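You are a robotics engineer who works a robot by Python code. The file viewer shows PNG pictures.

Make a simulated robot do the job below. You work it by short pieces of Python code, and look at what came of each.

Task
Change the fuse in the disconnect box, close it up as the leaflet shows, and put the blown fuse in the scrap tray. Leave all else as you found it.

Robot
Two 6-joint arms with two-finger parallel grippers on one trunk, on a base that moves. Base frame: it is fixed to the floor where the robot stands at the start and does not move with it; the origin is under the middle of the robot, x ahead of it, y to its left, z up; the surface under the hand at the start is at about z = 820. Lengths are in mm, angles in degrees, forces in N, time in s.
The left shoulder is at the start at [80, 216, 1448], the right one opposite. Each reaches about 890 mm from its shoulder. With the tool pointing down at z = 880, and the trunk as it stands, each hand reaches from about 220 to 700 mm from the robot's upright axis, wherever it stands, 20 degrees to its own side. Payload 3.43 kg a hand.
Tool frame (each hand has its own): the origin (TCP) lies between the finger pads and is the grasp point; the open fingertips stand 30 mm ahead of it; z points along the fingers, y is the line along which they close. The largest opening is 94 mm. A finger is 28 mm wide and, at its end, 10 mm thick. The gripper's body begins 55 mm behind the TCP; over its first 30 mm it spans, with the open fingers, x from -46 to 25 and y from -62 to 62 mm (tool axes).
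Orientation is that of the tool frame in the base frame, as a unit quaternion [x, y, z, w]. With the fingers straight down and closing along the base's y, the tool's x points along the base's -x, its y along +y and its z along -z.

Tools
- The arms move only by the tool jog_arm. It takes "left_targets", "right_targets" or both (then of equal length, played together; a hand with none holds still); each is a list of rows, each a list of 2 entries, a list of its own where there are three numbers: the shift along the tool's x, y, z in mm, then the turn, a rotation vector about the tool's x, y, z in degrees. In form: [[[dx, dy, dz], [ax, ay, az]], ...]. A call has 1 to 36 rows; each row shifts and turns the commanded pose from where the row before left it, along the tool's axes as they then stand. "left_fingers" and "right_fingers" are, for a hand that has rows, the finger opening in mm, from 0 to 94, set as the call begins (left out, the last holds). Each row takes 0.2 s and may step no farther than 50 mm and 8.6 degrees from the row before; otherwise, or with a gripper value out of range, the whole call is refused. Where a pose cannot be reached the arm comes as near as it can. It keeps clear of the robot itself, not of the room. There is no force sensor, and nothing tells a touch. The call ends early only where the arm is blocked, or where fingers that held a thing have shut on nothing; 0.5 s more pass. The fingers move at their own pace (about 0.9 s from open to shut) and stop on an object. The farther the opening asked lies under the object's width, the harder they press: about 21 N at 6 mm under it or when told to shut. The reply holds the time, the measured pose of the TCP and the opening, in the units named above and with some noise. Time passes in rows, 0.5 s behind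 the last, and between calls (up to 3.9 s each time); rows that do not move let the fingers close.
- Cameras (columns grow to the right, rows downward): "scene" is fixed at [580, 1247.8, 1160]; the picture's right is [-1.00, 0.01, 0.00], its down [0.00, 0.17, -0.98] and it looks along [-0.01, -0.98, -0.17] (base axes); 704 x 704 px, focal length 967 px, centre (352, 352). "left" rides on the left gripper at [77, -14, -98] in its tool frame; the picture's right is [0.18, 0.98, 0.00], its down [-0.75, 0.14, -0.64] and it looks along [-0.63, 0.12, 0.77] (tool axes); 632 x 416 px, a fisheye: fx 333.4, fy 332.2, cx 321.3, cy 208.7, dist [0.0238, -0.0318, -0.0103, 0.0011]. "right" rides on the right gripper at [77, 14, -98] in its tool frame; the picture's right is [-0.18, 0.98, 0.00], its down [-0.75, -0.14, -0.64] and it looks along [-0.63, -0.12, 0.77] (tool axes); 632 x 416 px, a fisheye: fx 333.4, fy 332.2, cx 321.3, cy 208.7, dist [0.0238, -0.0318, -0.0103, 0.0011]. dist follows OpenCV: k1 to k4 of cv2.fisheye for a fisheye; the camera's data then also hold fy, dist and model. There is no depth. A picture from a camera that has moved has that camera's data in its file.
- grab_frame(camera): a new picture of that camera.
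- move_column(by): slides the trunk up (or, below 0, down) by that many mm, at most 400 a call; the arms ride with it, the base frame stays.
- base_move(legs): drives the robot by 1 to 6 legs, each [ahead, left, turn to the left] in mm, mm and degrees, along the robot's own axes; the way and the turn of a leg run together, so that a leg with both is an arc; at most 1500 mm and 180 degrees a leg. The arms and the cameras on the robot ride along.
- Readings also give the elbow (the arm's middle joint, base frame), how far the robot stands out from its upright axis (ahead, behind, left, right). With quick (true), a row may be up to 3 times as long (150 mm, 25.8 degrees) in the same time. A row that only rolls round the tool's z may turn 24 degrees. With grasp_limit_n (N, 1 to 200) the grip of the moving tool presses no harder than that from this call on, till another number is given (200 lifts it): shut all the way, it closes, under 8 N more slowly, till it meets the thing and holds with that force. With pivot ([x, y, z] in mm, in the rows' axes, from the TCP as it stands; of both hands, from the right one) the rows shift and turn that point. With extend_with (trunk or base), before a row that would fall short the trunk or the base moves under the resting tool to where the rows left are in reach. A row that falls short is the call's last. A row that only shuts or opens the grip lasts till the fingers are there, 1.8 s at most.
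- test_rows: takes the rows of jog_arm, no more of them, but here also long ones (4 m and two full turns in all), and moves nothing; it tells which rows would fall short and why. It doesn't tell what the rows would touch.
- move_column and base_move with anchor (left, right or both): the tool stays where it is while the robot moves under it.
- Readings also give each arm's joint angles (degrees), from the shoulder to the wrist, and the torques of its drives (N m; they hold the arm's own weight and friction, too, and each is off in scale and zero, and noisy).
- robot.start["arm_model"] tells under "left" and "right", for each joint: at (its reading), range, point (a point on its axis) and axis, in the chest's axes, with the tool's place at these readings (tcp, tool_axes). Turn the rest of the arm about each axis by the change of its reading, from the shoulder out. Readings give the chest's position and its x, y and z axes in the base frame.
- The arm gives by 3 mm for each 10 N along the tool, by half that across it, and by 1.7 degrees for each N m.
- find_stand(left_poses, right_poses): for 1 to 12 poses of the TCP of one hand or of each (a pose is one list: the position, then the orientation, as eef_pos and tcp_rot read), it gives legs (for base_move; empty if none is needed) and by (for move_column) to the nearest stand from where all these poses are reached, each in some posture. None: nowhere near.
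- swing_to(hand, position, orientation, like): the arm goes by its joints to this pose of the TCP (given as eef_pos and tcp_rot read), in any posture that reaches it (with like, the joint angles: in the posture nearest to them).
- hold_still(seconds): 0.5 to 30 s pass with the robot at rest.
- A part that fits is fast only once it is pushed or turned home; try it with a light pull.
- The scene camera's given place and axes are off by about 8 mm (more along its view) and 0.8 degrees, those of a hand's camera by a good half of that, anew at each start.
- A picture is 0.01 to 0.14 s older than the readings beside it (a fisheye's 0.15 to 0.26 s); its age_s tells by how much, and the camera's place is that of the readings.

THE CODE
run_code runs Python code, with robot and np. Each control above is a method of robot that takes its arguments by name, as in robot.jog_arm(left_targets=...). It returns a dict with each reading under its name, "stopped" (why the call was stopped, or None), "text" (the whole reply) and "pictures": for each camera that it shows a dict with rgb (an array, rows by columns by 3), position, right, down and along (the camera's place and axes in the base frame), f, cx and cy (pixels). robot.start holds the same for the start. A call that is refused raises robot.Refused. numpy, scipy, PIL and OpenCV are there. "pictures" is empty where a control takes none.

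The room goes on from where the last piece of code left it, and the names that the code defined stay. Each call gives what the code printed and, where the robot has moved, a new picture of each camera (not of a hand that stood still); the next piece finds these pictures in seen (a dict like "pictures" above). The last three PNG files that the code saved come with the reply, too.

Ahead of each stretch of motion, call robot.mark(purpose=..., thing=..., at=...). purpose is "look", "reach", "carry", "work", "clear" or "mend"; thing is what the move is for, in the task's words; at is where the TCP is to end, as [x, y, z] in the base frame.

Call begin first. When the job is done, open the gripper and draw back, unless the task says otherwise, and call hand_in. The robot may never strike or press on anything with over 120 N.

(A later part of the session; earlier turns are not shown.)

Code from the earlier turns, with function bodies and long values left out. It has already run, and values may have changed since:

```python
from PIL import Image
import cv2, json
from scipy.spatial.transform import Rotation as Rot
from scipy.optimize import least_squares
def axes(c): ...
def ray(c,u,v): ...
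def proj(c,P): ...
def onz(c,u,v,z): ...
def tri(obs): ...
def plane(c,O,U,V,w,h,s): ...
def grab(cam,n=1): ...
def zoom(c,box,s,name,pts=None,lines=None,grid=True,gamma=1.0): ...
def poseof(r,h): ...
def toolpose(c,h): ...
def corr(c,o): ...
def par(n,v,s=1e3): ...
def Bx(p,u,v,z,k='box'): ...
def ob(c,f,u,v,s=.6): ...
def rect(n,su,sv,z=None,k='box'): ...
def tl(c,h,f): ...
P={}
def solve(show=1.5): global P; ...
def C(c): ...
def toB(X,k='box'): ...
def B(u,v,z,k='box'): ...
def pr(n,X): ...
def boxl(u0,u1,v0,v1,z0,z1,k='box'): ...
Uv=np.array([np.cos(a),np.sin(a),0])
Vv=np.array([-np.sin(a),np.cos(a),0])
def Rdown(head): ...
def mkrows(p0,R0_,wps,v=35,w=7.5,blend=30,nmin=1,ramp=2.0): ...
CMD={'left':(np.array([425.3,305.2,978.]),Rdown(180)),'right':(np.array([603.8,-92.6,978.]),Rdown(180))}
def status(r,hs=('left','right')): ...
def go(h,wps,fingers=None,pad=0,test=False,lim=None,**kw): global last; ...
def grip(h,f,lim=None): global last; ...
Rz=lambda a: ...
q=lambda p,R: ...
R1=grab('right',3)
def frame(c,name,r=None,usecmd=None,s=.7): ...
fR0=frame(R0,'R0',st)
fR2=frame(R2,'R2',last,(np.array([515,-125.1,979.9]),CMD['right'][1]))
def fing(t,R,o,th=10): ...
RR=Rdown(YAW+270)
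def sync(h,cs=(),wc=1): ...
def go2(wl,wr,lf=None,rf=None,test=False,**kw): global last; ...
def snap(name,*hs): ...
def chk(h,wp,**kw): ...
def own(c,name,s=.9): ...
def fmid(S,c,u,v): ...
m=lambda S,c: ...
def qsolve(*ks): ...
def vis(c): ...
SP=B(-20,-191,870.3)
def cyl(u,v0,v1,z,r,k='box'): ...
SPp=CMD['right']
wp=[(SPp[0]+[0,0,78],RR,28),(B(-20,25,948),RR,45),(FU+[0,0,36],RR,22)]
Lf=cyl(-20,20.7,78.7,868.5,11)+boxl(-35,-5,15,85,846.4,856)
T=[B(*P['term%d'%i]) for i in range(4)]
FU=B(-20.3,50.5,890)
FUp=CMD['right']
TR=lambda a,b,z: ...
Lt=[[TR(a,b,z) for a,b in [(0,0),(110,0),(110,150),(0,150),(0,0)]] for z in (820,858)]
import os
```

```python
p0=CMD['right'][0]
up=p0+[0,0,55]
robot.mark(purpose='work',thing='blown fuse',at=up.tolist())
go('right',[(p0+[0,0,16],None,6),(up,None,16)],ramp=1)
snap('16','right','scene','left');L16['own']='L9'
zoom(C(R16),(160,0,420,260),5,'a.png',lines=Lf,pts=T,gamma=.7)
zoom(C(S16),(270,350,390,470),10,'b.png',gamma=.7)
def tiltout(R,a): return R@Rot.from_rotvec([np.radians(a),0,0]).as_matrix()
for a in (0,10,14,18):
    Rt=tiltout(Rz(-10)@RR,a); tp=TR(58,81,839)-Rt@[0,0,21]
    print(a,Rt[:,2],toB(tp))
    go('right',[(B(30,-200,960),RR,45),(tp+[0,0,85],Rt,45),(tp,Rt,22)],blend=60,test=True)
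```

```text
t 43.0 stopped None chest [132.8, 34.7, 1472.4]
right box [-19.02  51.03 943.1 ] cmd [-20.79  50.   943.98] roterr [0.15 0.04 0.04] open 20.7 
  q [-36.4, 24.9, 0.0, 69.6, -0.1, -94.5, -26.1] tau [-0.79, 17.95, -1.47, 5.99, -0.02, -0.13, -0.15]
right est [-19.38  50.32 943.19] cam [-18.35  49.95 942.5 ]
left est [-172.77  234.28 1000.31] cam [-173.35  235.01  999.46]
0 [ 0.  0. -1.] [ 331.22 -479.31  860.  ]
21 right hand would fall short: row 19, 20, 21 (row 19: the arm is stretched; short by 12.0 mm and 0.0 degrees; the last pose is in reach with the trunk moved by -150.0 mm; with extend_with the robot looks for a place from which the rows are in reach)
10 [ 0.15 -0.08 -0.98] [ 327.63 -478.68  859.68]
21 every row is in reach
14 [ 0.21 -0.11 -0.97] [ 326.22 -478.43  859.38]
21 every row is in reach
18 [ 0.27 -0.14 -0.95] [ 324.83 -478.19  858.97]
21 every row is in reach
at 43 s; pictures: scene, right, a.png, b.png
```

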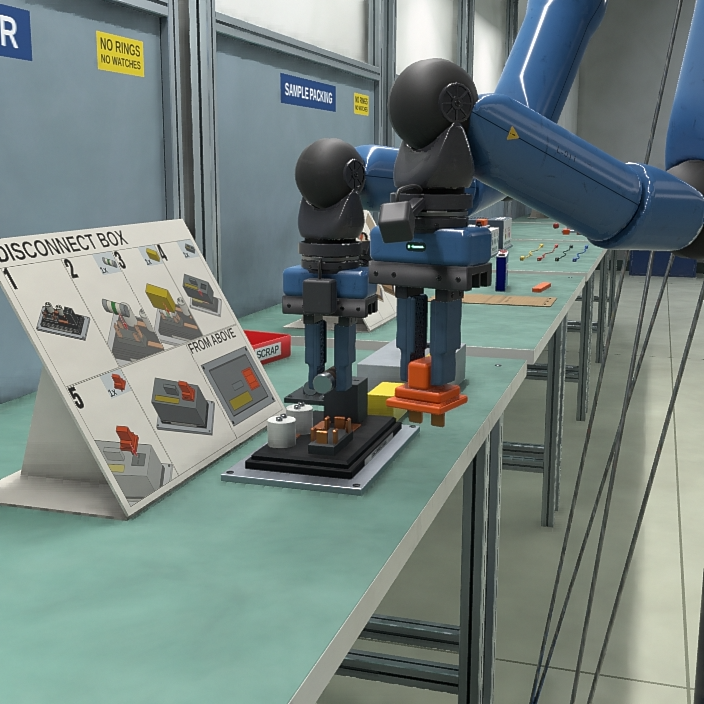

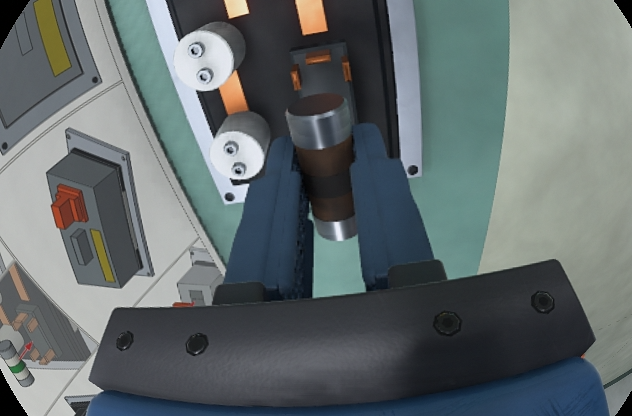

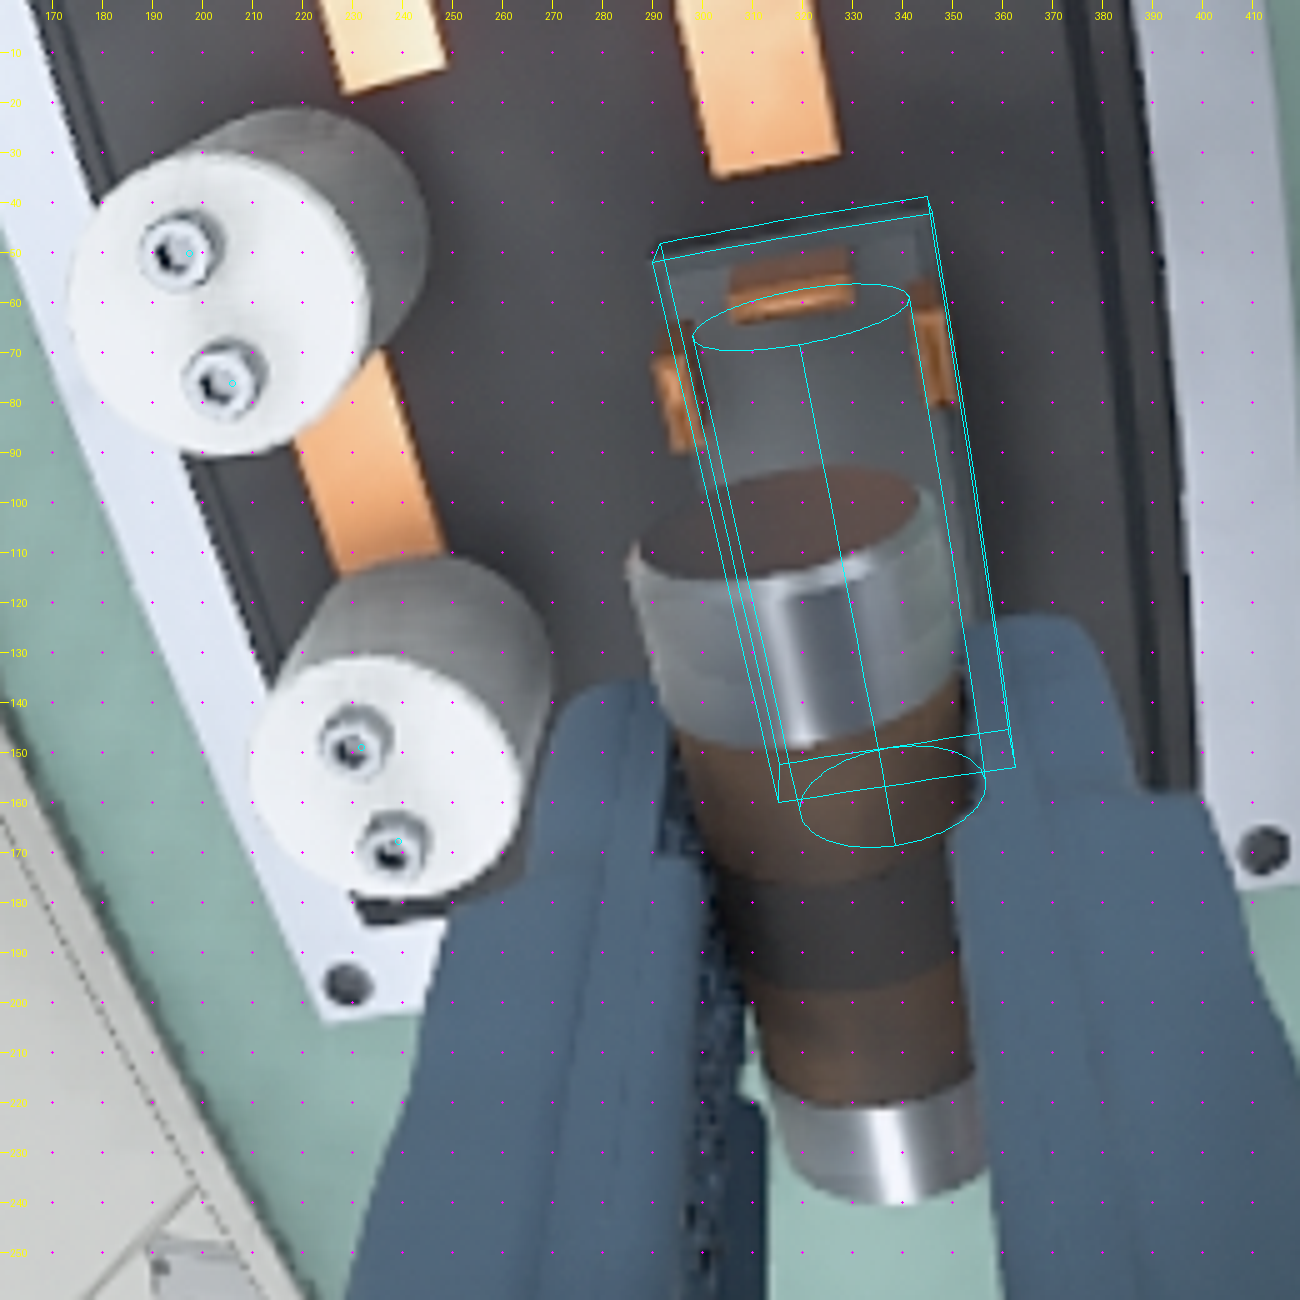

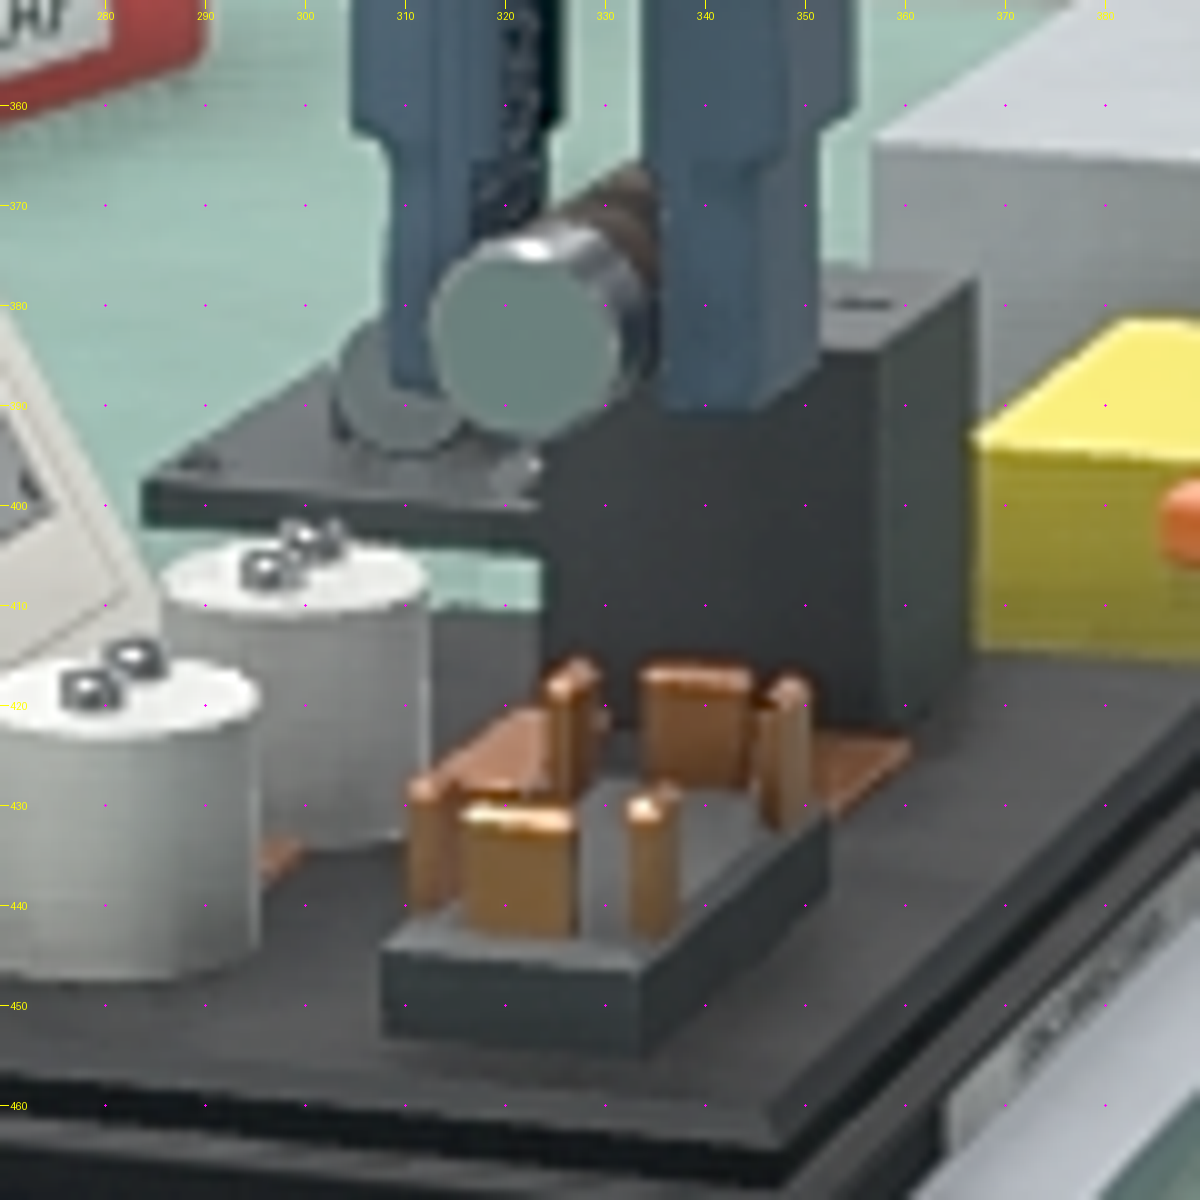

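```python
Rt=tiltout(Rz(-10)@RR,13); tp=TR(56,81,840)-Rt@[0,0,21]
wp=[(B(30,-200,960),RR,45),(tp+[0,0,85],Rt,45),(tp,Rt,20)]
chk('right',wp,blend=55)
robot.mark(purpose='carry',thing='blown fuse to the scrap tray',at=tp.tolist())
go('right',wp,blend=55)
snap('17','right','scene')
Lt=[[TR(a,b,z) for a,b in [(0,0),(116,0),(116,162),(0,162),(0,0)]] for z in (823,858)]
zoom(C(R17),(100,0,560,330),3,'a.png',lines=Lt,gamma=.8)
```

```text
21 every row is in reach
t 47.5 stopped None chest [132.9, 34.6, 1472.5]
right box [ 320.3  -479.45  860.5 ] cmd [ 324.6  -478.14  860.46] roterr [-0.32 -0.16 -0.11] open 20.7 
  q [35.0, 33.5, 0.0, 38.8, -0.4, -59.6, -87.3] tau [0.26, 20.06, -1.49, 5.88, 0.04, 0.33, -0.24]
right est [ 321.33 -478.86  860.2 ] cam [ 319.07 -478.99  859.64]
at 48 s; pictures: scene, right, a.png
```

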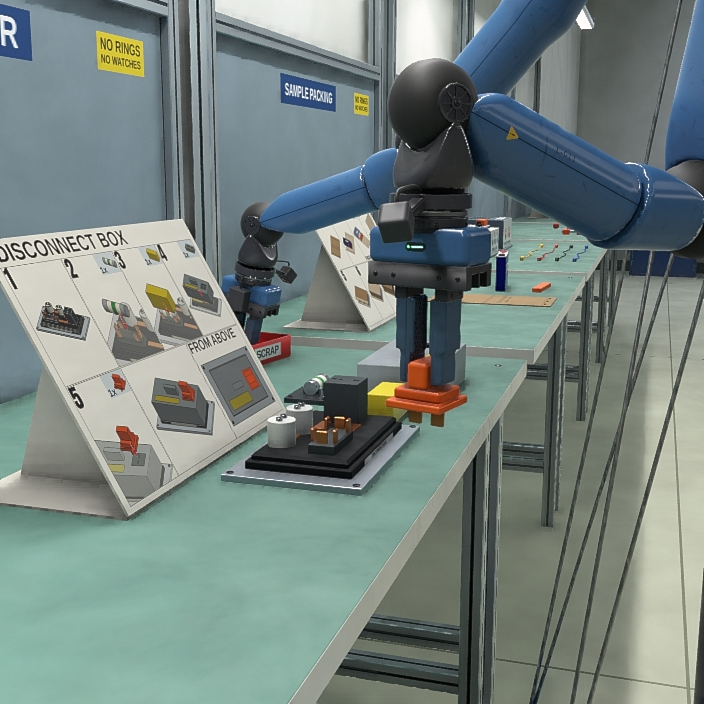

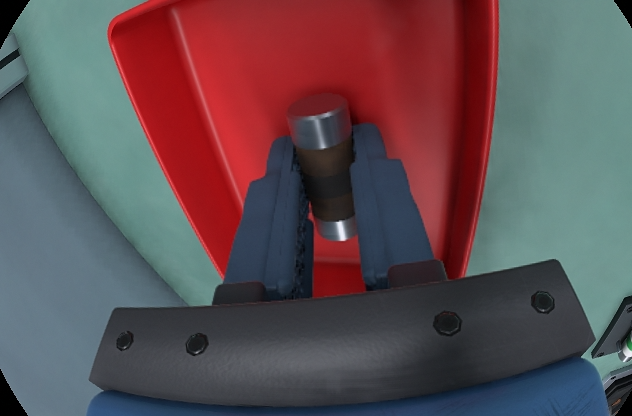

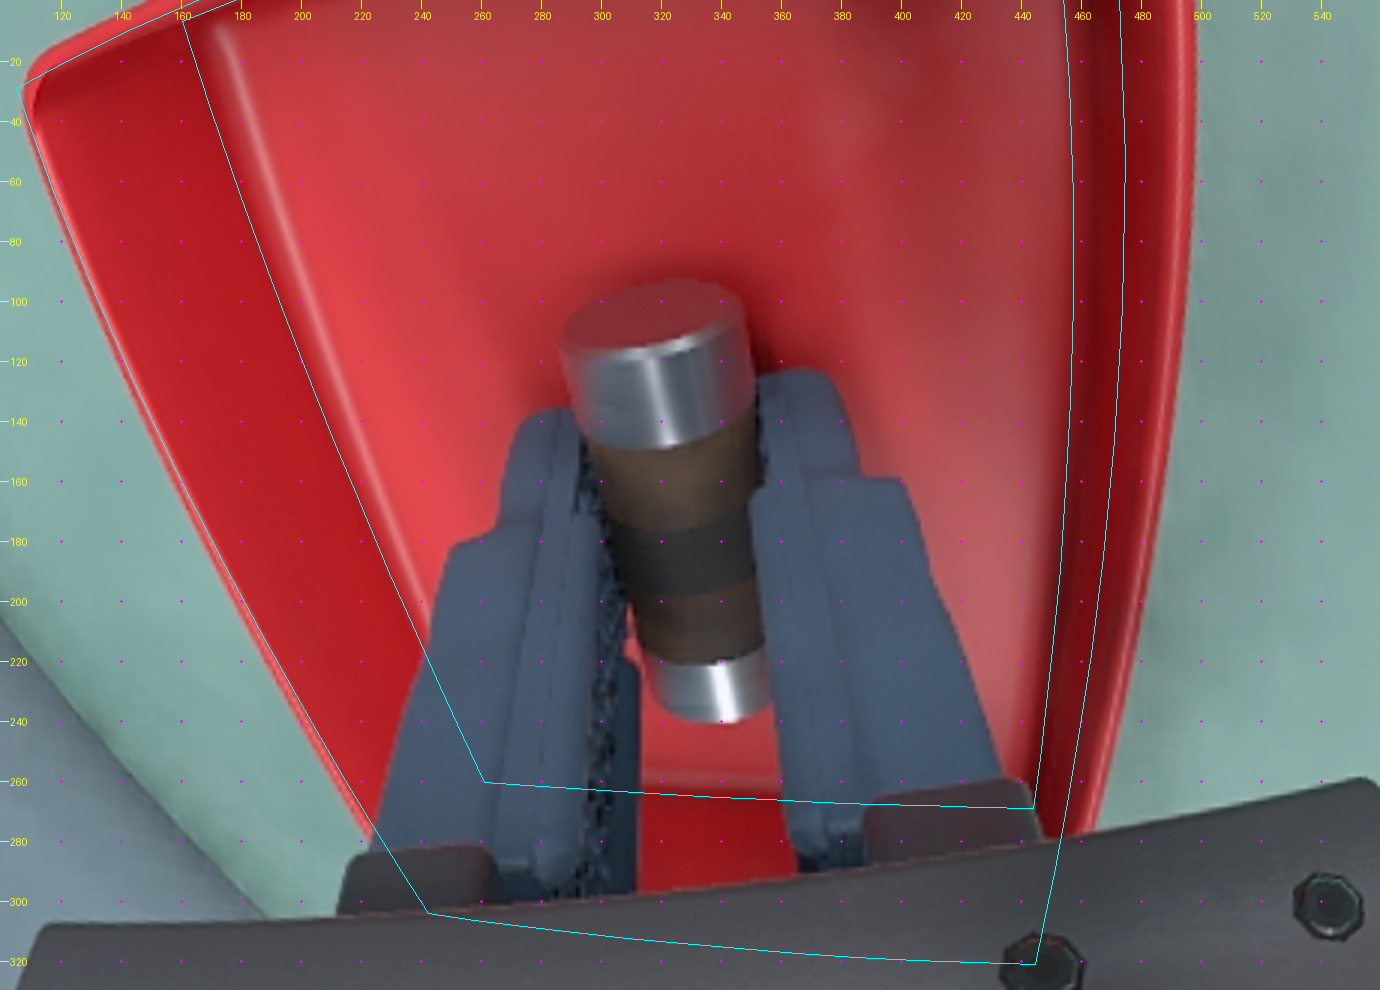

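```python
p0=CMD['right'][0]; out=p0-CMD['right'][1]@[0,0,75]
robot.mark(purpose='clear',thing='blown fuse in the scrap tray',at=out.tolist())
grip('right',38)
snap('18','right')
Image.fromarray(R18['rgb']).save('c.png')
NF=B(0,0,861,'hold')
wp=[(out,None,25),(NF+[0,0,70],RR,45),(NF+[0,0,34],RR,20)]
chk('right',wp,blend=30)
robot.mark(purpose='reach',thing='new fuse',at=NF.tolist())
go('right',wp,blend=30)
snap('19','right','scene')
Ln=cyl(0,-29,29,840,11,'hold')+boxl(-33.5,33.5,-49.3,49.3,829,829,'hold')
zoom(C(R19),(200,10,450,230),6,'a.png',lines=Ln,gamma=.8)
zoom(C(S19),(270,330,370,420),12,'b.png',lines=Ln+fing(*R19['tool'],38),gamma=.7)
```

```text
t 48.3 stopped None chest [132.6, 34.6, 1472.5]
right box [ 320.84 -479.49  860.6 ] cmd [ 321.33 -478.86  860.2 ] roterr [-0.02  0.03  0.11] open 37.6 
  q [35.0, 33.7, 0.0, 38.5, -0.4, -59.5, -87.3] tau [-0.37, 17.92, -1.46, 5.63, -0.02, -0.02, -0.16]
right est [ 320.58 -479.14  860.18] cam [ 319.57 -479.08  859.75]
14 every row is in reach
t 51.5 stopped None chest [132.7, 34.8, 1472.5]
right box [ 110.76 -272.5   894.4 ] cmd [ 108.72 -270.88  895.  ] roterr [-0.04  0.25  0.18] open 37.7 
  q [6.8, 3.4, 0.0, 90.8, -0.2, -94.3, -69.1] tau [0.08, 10.72, -1.36, 6.15, 0.04, -0.02, -0.23]
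right est [ 110.35 -271.68  894.53] cam [ 111.57 -271.66  894.19]
at 51 s; pictures: scene, right, c.png, a.png, b.png
```

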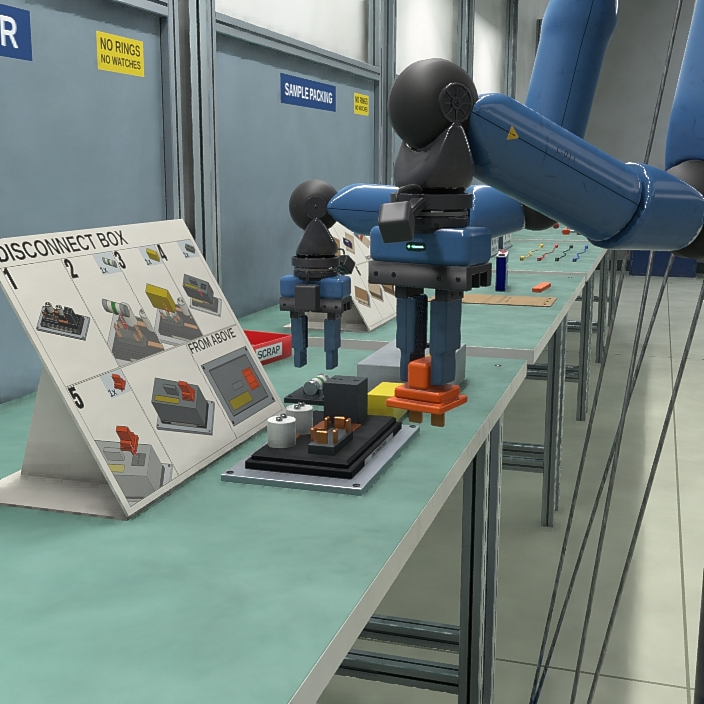

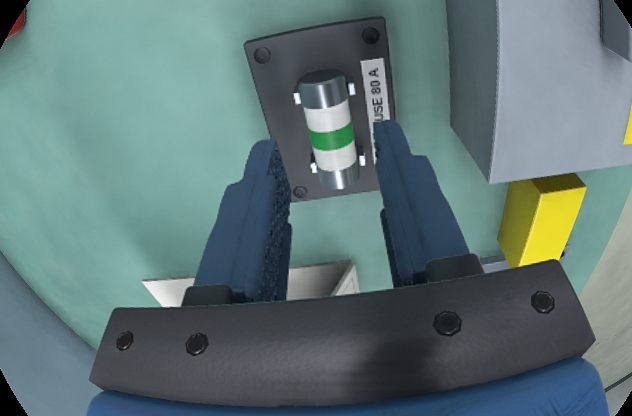

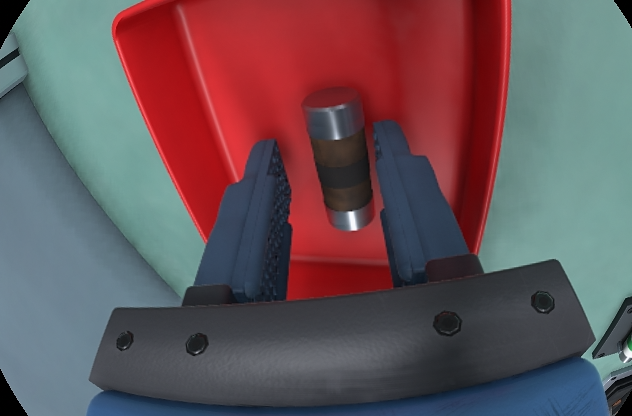

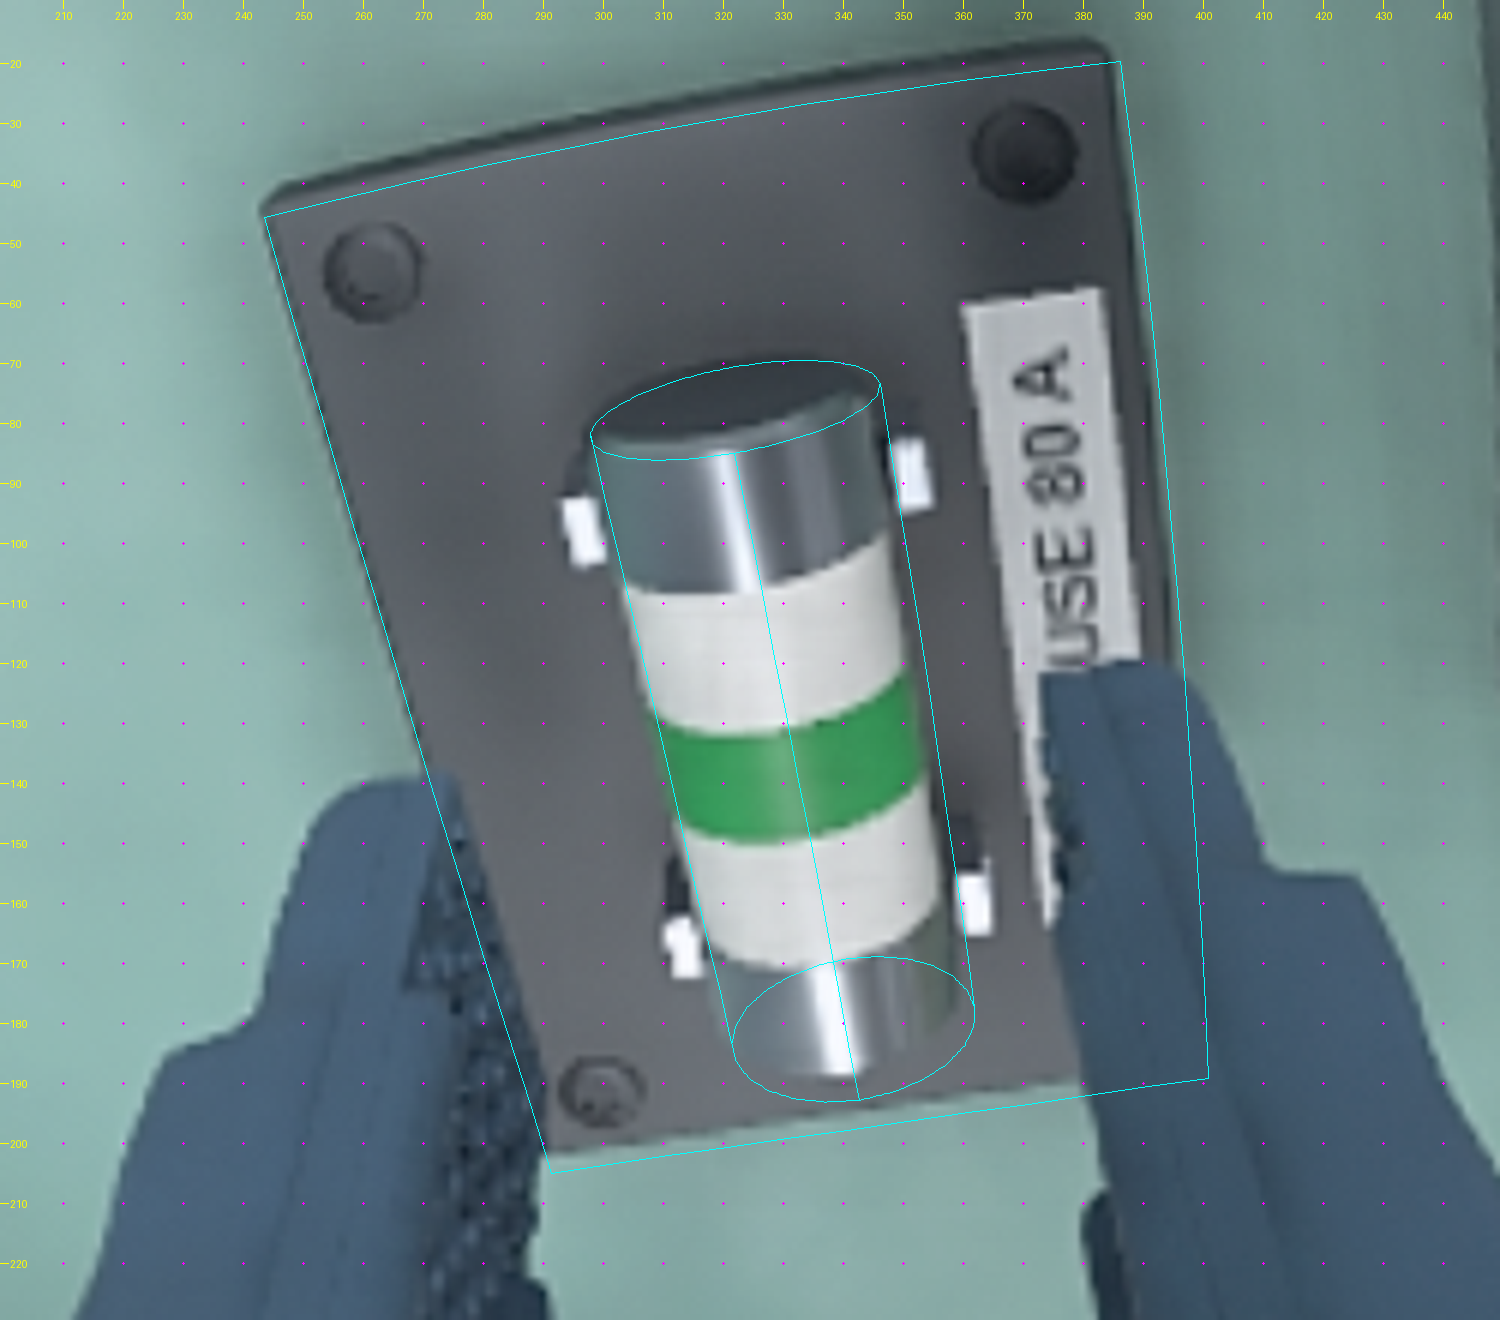

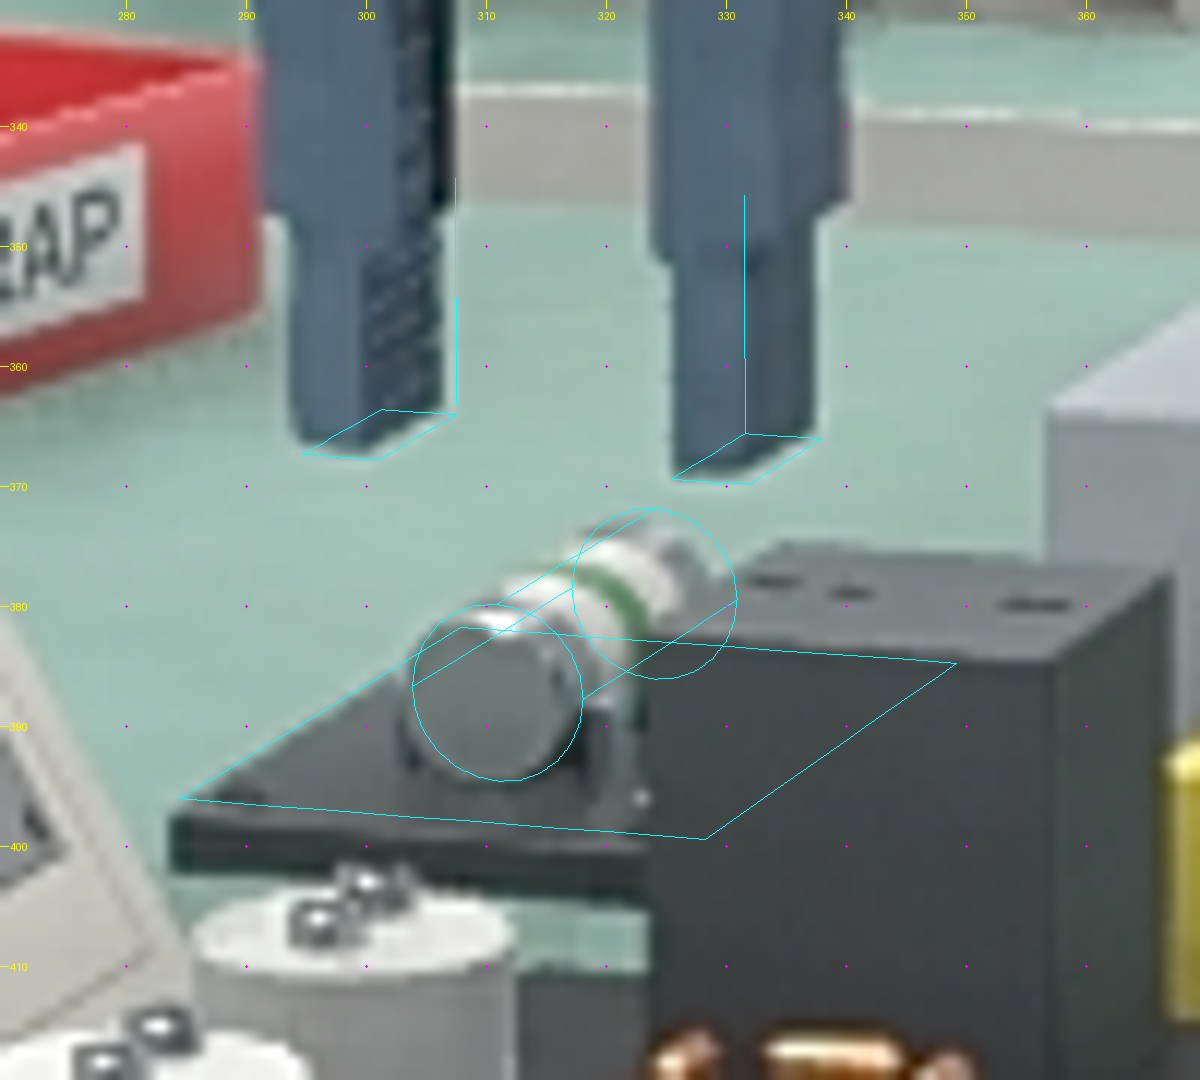

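```python
NF=B(109.3,-271.3,859.7)
robot.mark(purpose='reach',thing='new fuse',at=NF.tolist())
go('right',[(NF,RR)],v=18)
grip('right',0)
snap('20','right','scene')
def pair(a,b,box,s,name,**kw):
    zoom(a,box,s,'t1.png',**kw);zoom(b,box,s,'t2.png',**kw)
    Image.fromarray(np.hstack([np.array(Image.open(n)) for n in ('t1.png','t2.png')])).save(name);os.remove('t1.png');os.remove('t2.png')
pair(R15,R20,(260,70,390,260),6,'a.png',gamma=.8)
```

```text
t 52.5 stopped None chest [132.7, 34.6, 1472.5]
right box [ 111.37 -271.46  860.2 ] cmd [ 109.3 -271.3  859.7] roterr [-0.04  0.25  0.18] open 37.7 
  q [6.6, 3.9, 0.0, 83.9, -0.2, -87.9, -68.9] tau [-0.4, 10.47, -1.41, 6.34, -0.01, -0.08, -0.17]
t 53.3 stopped None chest [132.6, 34.7, 1472.4]
right box [ 111.52 -271.93  860.3 ] cmd [ 109.3 -271.3  859.7] roterr [-0.05 -0.32  0.18] open 20.7 
  q [6.9, 3.8, 0.0, 84.1, 0.3, -87.8, -69.2] tau [-0.27, 10.57, -1.49, 6.08, 0.01, -0.1, -0.19]
right est [ 110.45 -271.33  859.95] cam [ 110.53 -270.75  859.85]
at 53 s; pictures: scene, right, a.png
```

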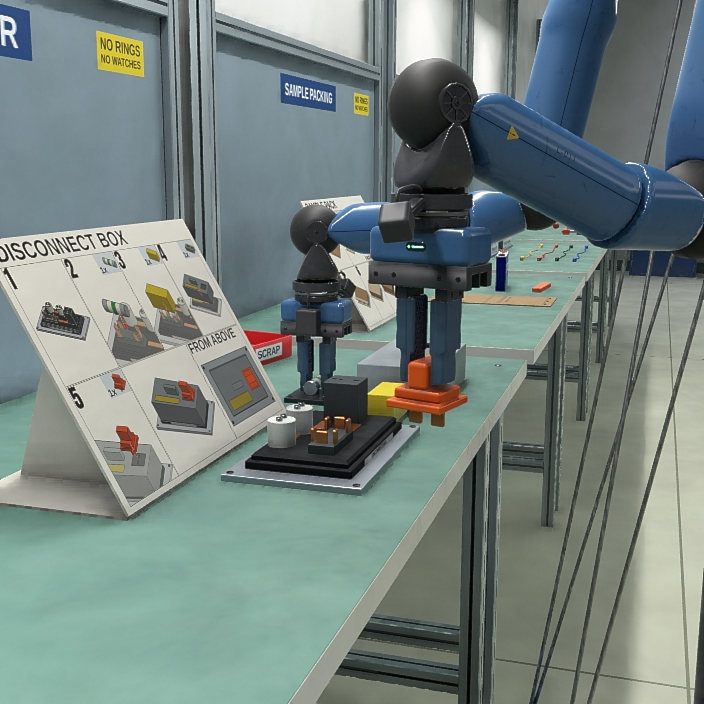

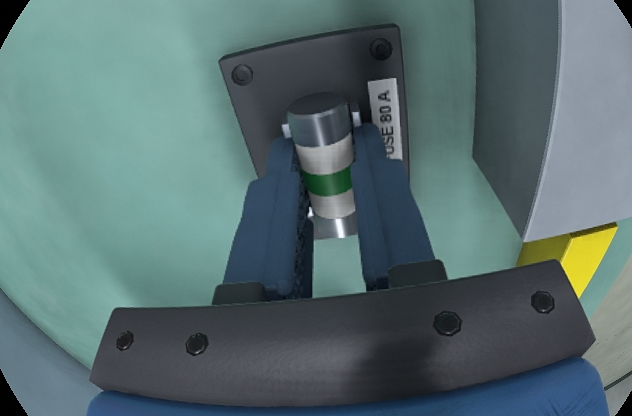

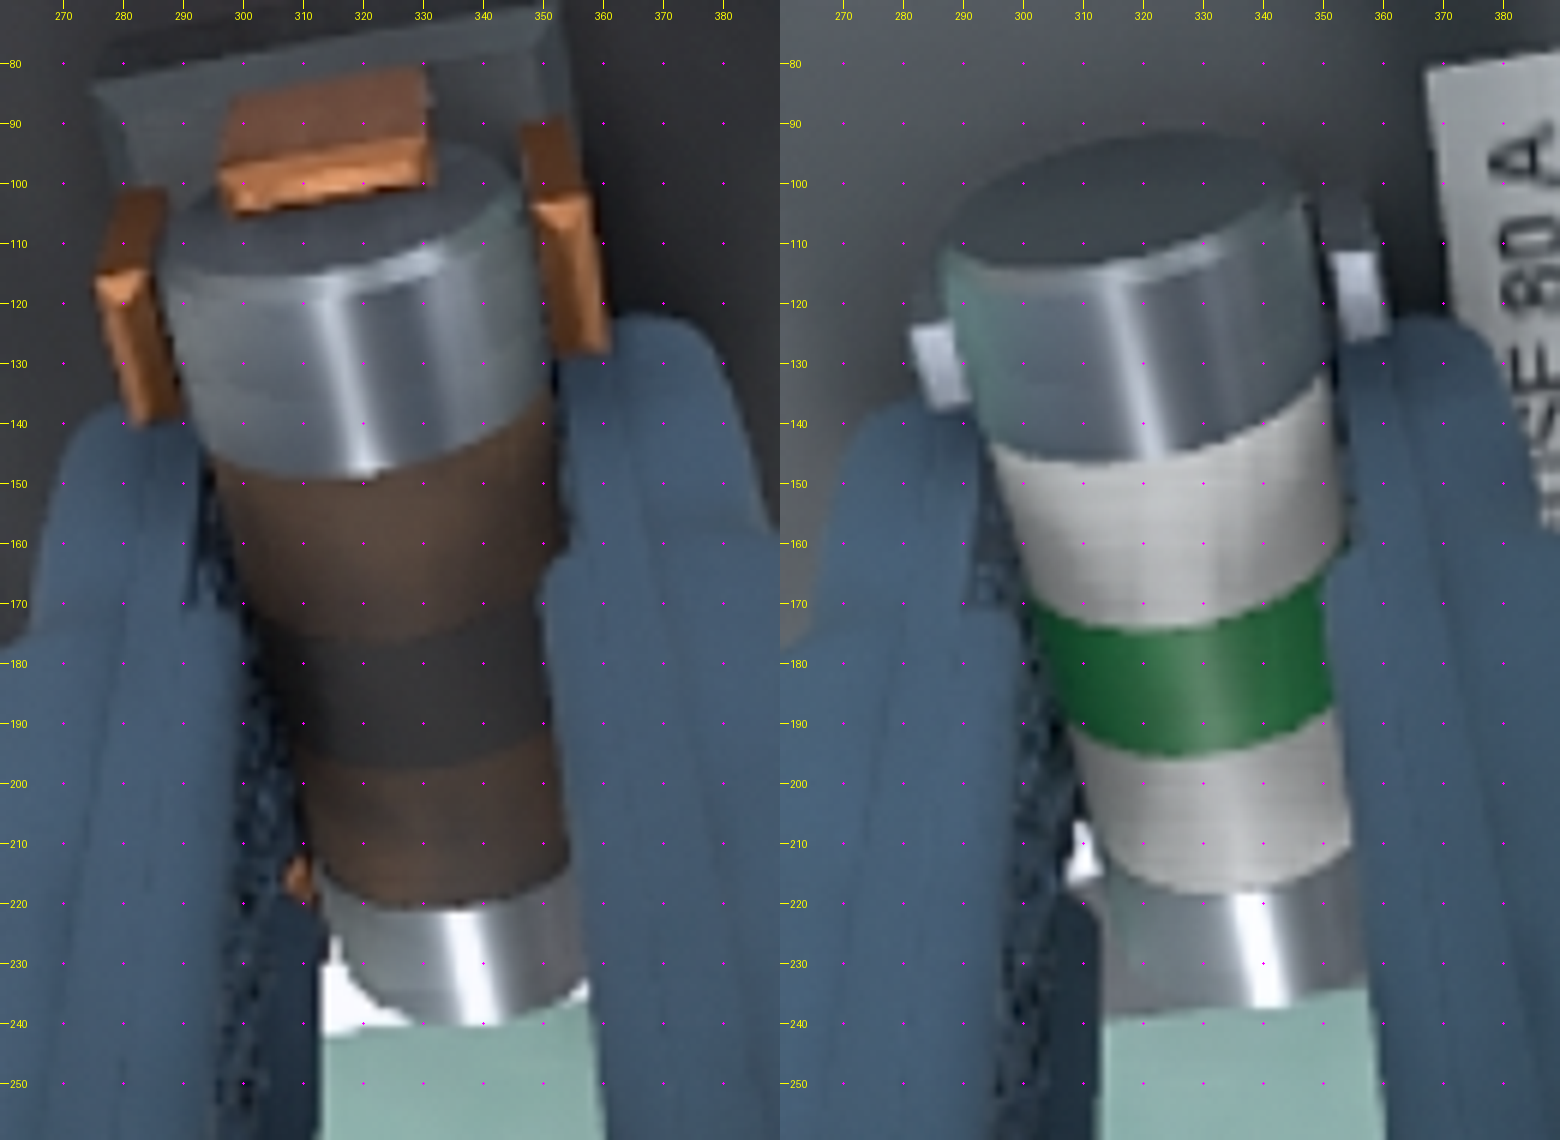

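```python
p0=CMD['right'][0]
H=FUp[0]+[0,0,22]
wp=[(p0+[0,0,20],RR,12),(p0+[0,0,88],RR,28),(B(-20,30,948),RR,45),(H,RR,18)]
chk('right',wp,blend=30)
robot.mark(purpose='carry',thing='new fuse',at=(FUp[0]+[0,0,1.5]).tolist())
go('right',wp,blend=30)
snap('21','right','scene','left');L21['own']='L9'
def patch(c,X,r,s=4): return cv2.cvtColor(plane(c,np.array(X)-r*Uv-r*Vv,Uv,Vv,2*r,2*r,s),cv2.COLOR_RGB2GRAY).astype(np.float32)
def match(ref,cur,X,r=7,m=5,s=4):
    a=patch(ref,X,r,s);b=patch(cur,X,r+m,s);R=cv2.matchTemplate(b,a,cv2.TM_CCOEFF_NORMED)
    j,i=np.unravel_index(R.argmax(),R.shape)
    if min(i,j)==0 or max(i,j)==R.shape[0]-1: return None,0
    f=lambda l,c,r:.5*(l-r)/(l-2*c+r)
    return np.array([i+f(*R[j,i-1:i+2])-m*s,j+f(*R[j-1:j+2,i])-m*s])/s,R.max()
def register(ref,cur,LM,thr=.7,rs=.15):
    a,b=C(ref),C(cur);t,R=cur['tool'];D=[]
    for X,r in LM:
        d,sc=match(a,b,X,r);print('  lm',toB(X),d,round(float(sc),2))
        if sc>thr: D.append((X,proj(b,X+d[0]*Uv+d[1]*Vv)))
    def cam(x):
        Q=Rot.from_rotvec(np.radians(x[3:])).as_matrix();c=dict(b);c['position']=t+x[:3]+Q@(b['position']-t)
        for k in ('right','down','along'): c[k]=Q@b[k]
        return c,Q
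    f=lambda x:np.concatenate([(proj(cam(x)[0],X)-uv)/.4 for X,uv in D]+[x[:3]/2,x[3:]/rs])
    s=least_squares(f,np.zeros(6),loss='soft_l1');x=s.x
    t2,R2_=t+x[:3],cam(x)[1]@R
    print('rms',np.sqrt((s.fun[:-6]**2).mean())*.4,'pose',toB(t2),'rel to ref',toB(t2)-toB(ref['tool'][0]),'rot',np.degrees(Rot.from_matrix(ref['tool'][1].T@R2_).as_rotvec()))
    return t2,R2_
c=C(R15)
LMf=[(onz(c,u,v,z),r) for u,v,z,r in [(310,54,848.5,9),(207,33,848.5,8),(152,105,875,14),(205,215,875,10),(429,218,828,7),(313,92,866,5),(203,125,848.5,6)]]
pv=register(R15,R21,LMf)
pair(R15,R21,(250,30,390,260),5,'a.png',gamma=.8)
pair(S15,S21,(295,385,365,460),11,'b.png',gamma=.7)
```

```text
16 every row is in reach
t 56.9 stopped None chest [132.7, 35.2, 1472.4]
right box [-20.41  51.1  909.9 ] cmd [-20.79  50.   910.98] roterr [0.12 0.23 0.27] open 20.7 
  q [-36.6, 25.9, 0.0, 62.1, -0.2, -88.1, -25.7] tau [-0.59, 17.24, -1.52, 6.41, -0.01, -0.05, -0.17]
right est [-20.58  51.   910.21] cam [-20.55  51.9  909.76]
left est [-172.81  234.42 1000.2 ] cam [-173.54  235.23  999.29]
  lm [-21.07   6.91 848.5 ] [0.08 0.65] 0.99
  lm [ 16.79 -11.64 848.5 ] [-0.52  1.  ] 0.99
  lm [ 36.09   4.52 875.  ] [-1.55  0.45] 0.9
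  lm [ 35.62  58.2  875.  ] [-1.62 -0.98] 0.94
  lm [-73.44 122.65 828.  ] [ 1.41 -0.99] 0.81
  lm [-20.71  17.02 866.  ] [ 0.91 -0.06] 0.91
  lm [ 32.33  27.65 848.5 ] [-0.69  0.88] 0.96
rms 0.6584344381751438 pose [-21.06  50.17 913.57] rel to ref [-0.11  0.34 24.93] rot [0.11 0.25 0.23]
at 57 s; pictures: scene, right, a.png, b.png
```

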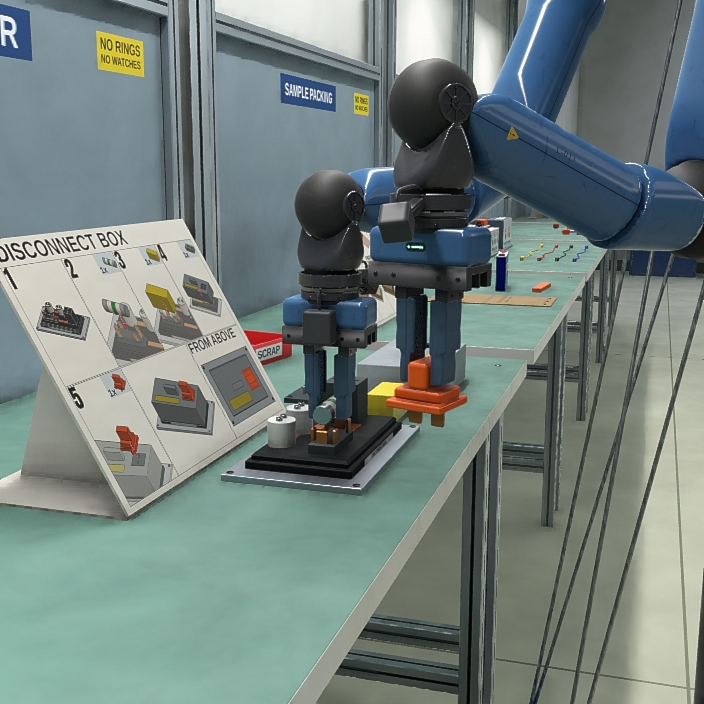

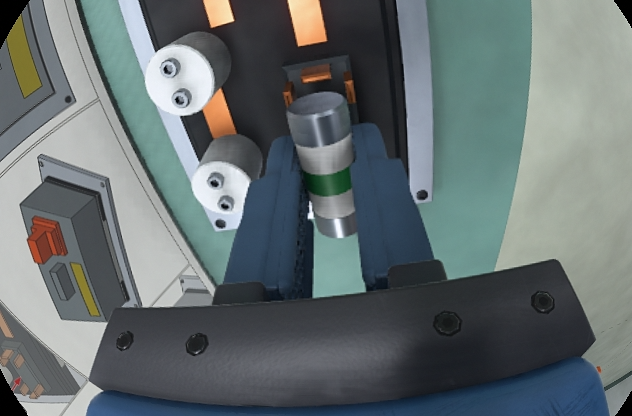

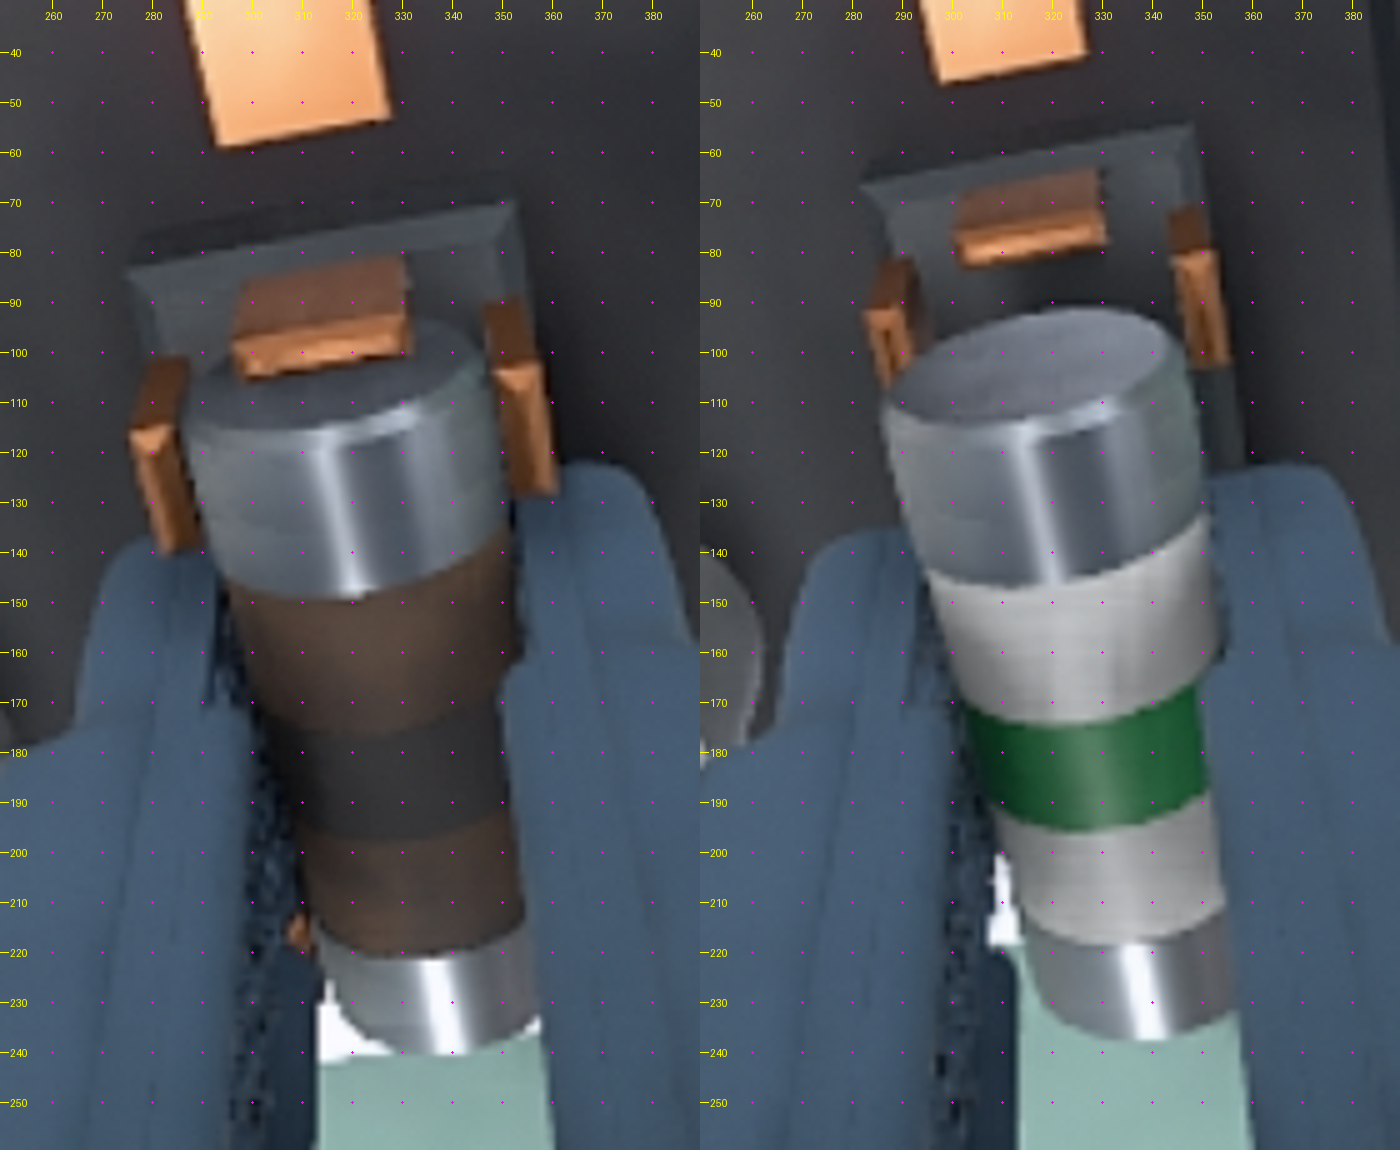

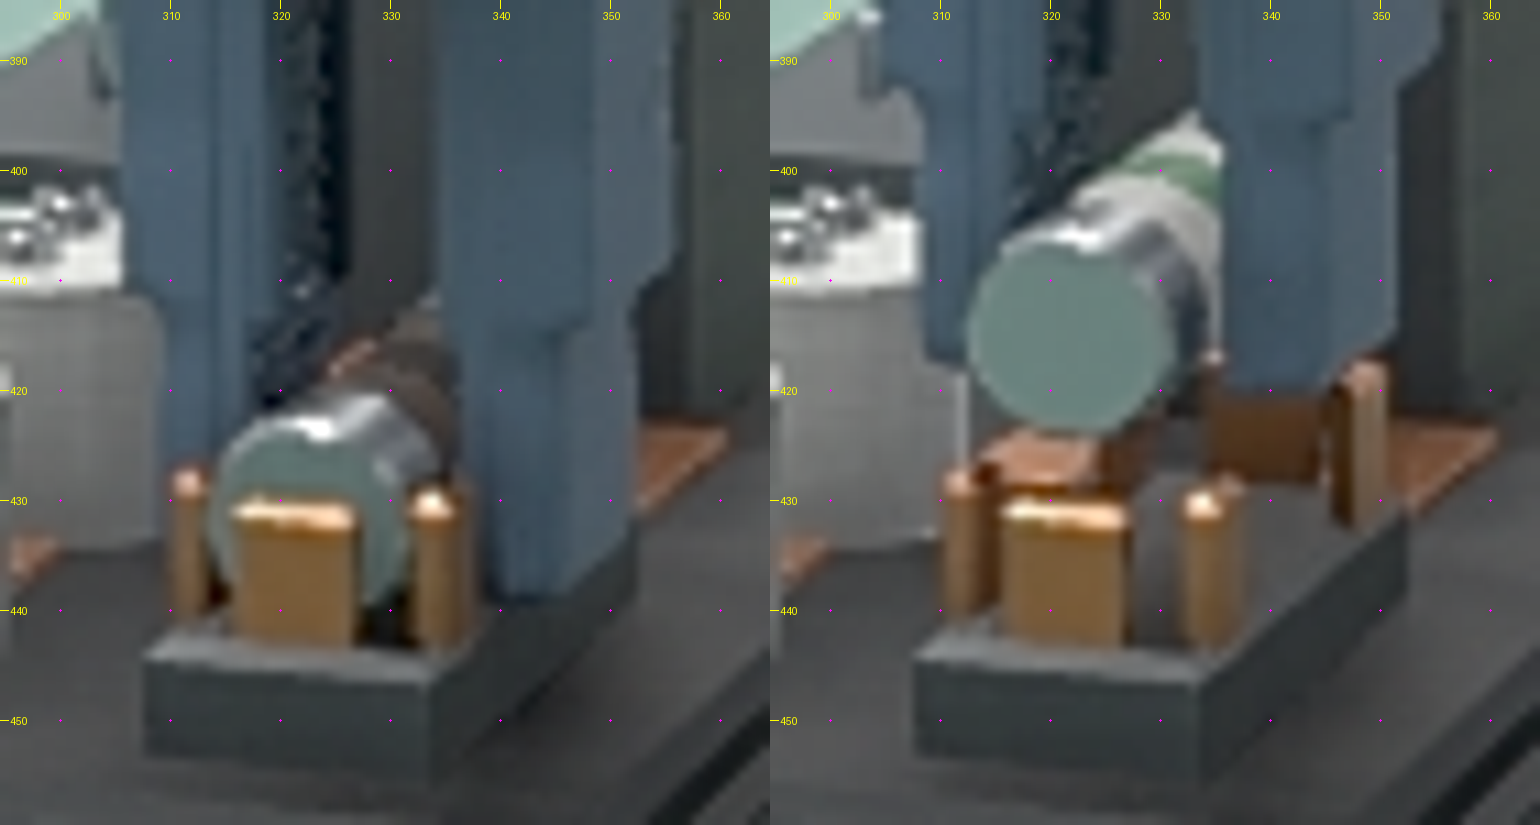

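```python
for nm,a,b,z in [('stop L',(298.5,105),(302.5,82.5),870),('stop R',(332.3,100),(330.8,78),870),('clipL',(275.7,115.5),(282.2,92),871),('clipR',(358,102),(352,79.5),871),('bar L',(292.8,59),(297.2,46),848.5),('bar R',(328,53),(327.3,40.5),848.5),('block',(274.7,84),(281.7,66.7),856),('block',(352.7,69.3),(348.2,54),856)]:
    A=toB(onz(C(R15),*a,z));Bq=toB(onz(C(R21),*b,z));print(nm,A,Bq-A)
print(toB(R21['tool'][0])-toB(R15['tool'][0]), toB(CMD['right'][0]),toB(R21['tool'][0]),toB(R15['tool'][0]))
pair(C(L15),C(L21),(440,205,520,300),9,'b.png',gamma=.7,lines=cyl(-20.3,21,78.6,868.5+20.8,11)[:2]+cyl(-20.3,21,78.6,868.5,11)[1:2])
```

```text
stop L [-15.12  19.48 870.  ] [-0.22  0.15  0.  ]
stop R [-27.12  19.79 870.  ] [0.16 0.08 0.  ]
clipL [ -6.41  21.44 871.  ] [-0.01  0.25  0.  ]
clipR [-35.85  21.64 871.  ] [ 0.57 -0.    0.  ]
bar L [-14.01   7.62 848.5 ] [-0.11  0.65  0.  ]
bar R [-28.07   7.8  848.5 ] [0.16 0.51 0.  ]
block [ -5.94  14.29 856.  ] [-0.28  0.43  0.  ]
block [-36.31  13.96 856.  ] [0.42 0.5  0.  ]
[ 0.43  1.51 21.32] [-20.58  51.   910.21] [-20.51  51.33 909.96] [-20.95  49.83 888.64]
at 57 s; pictures: b.png
```

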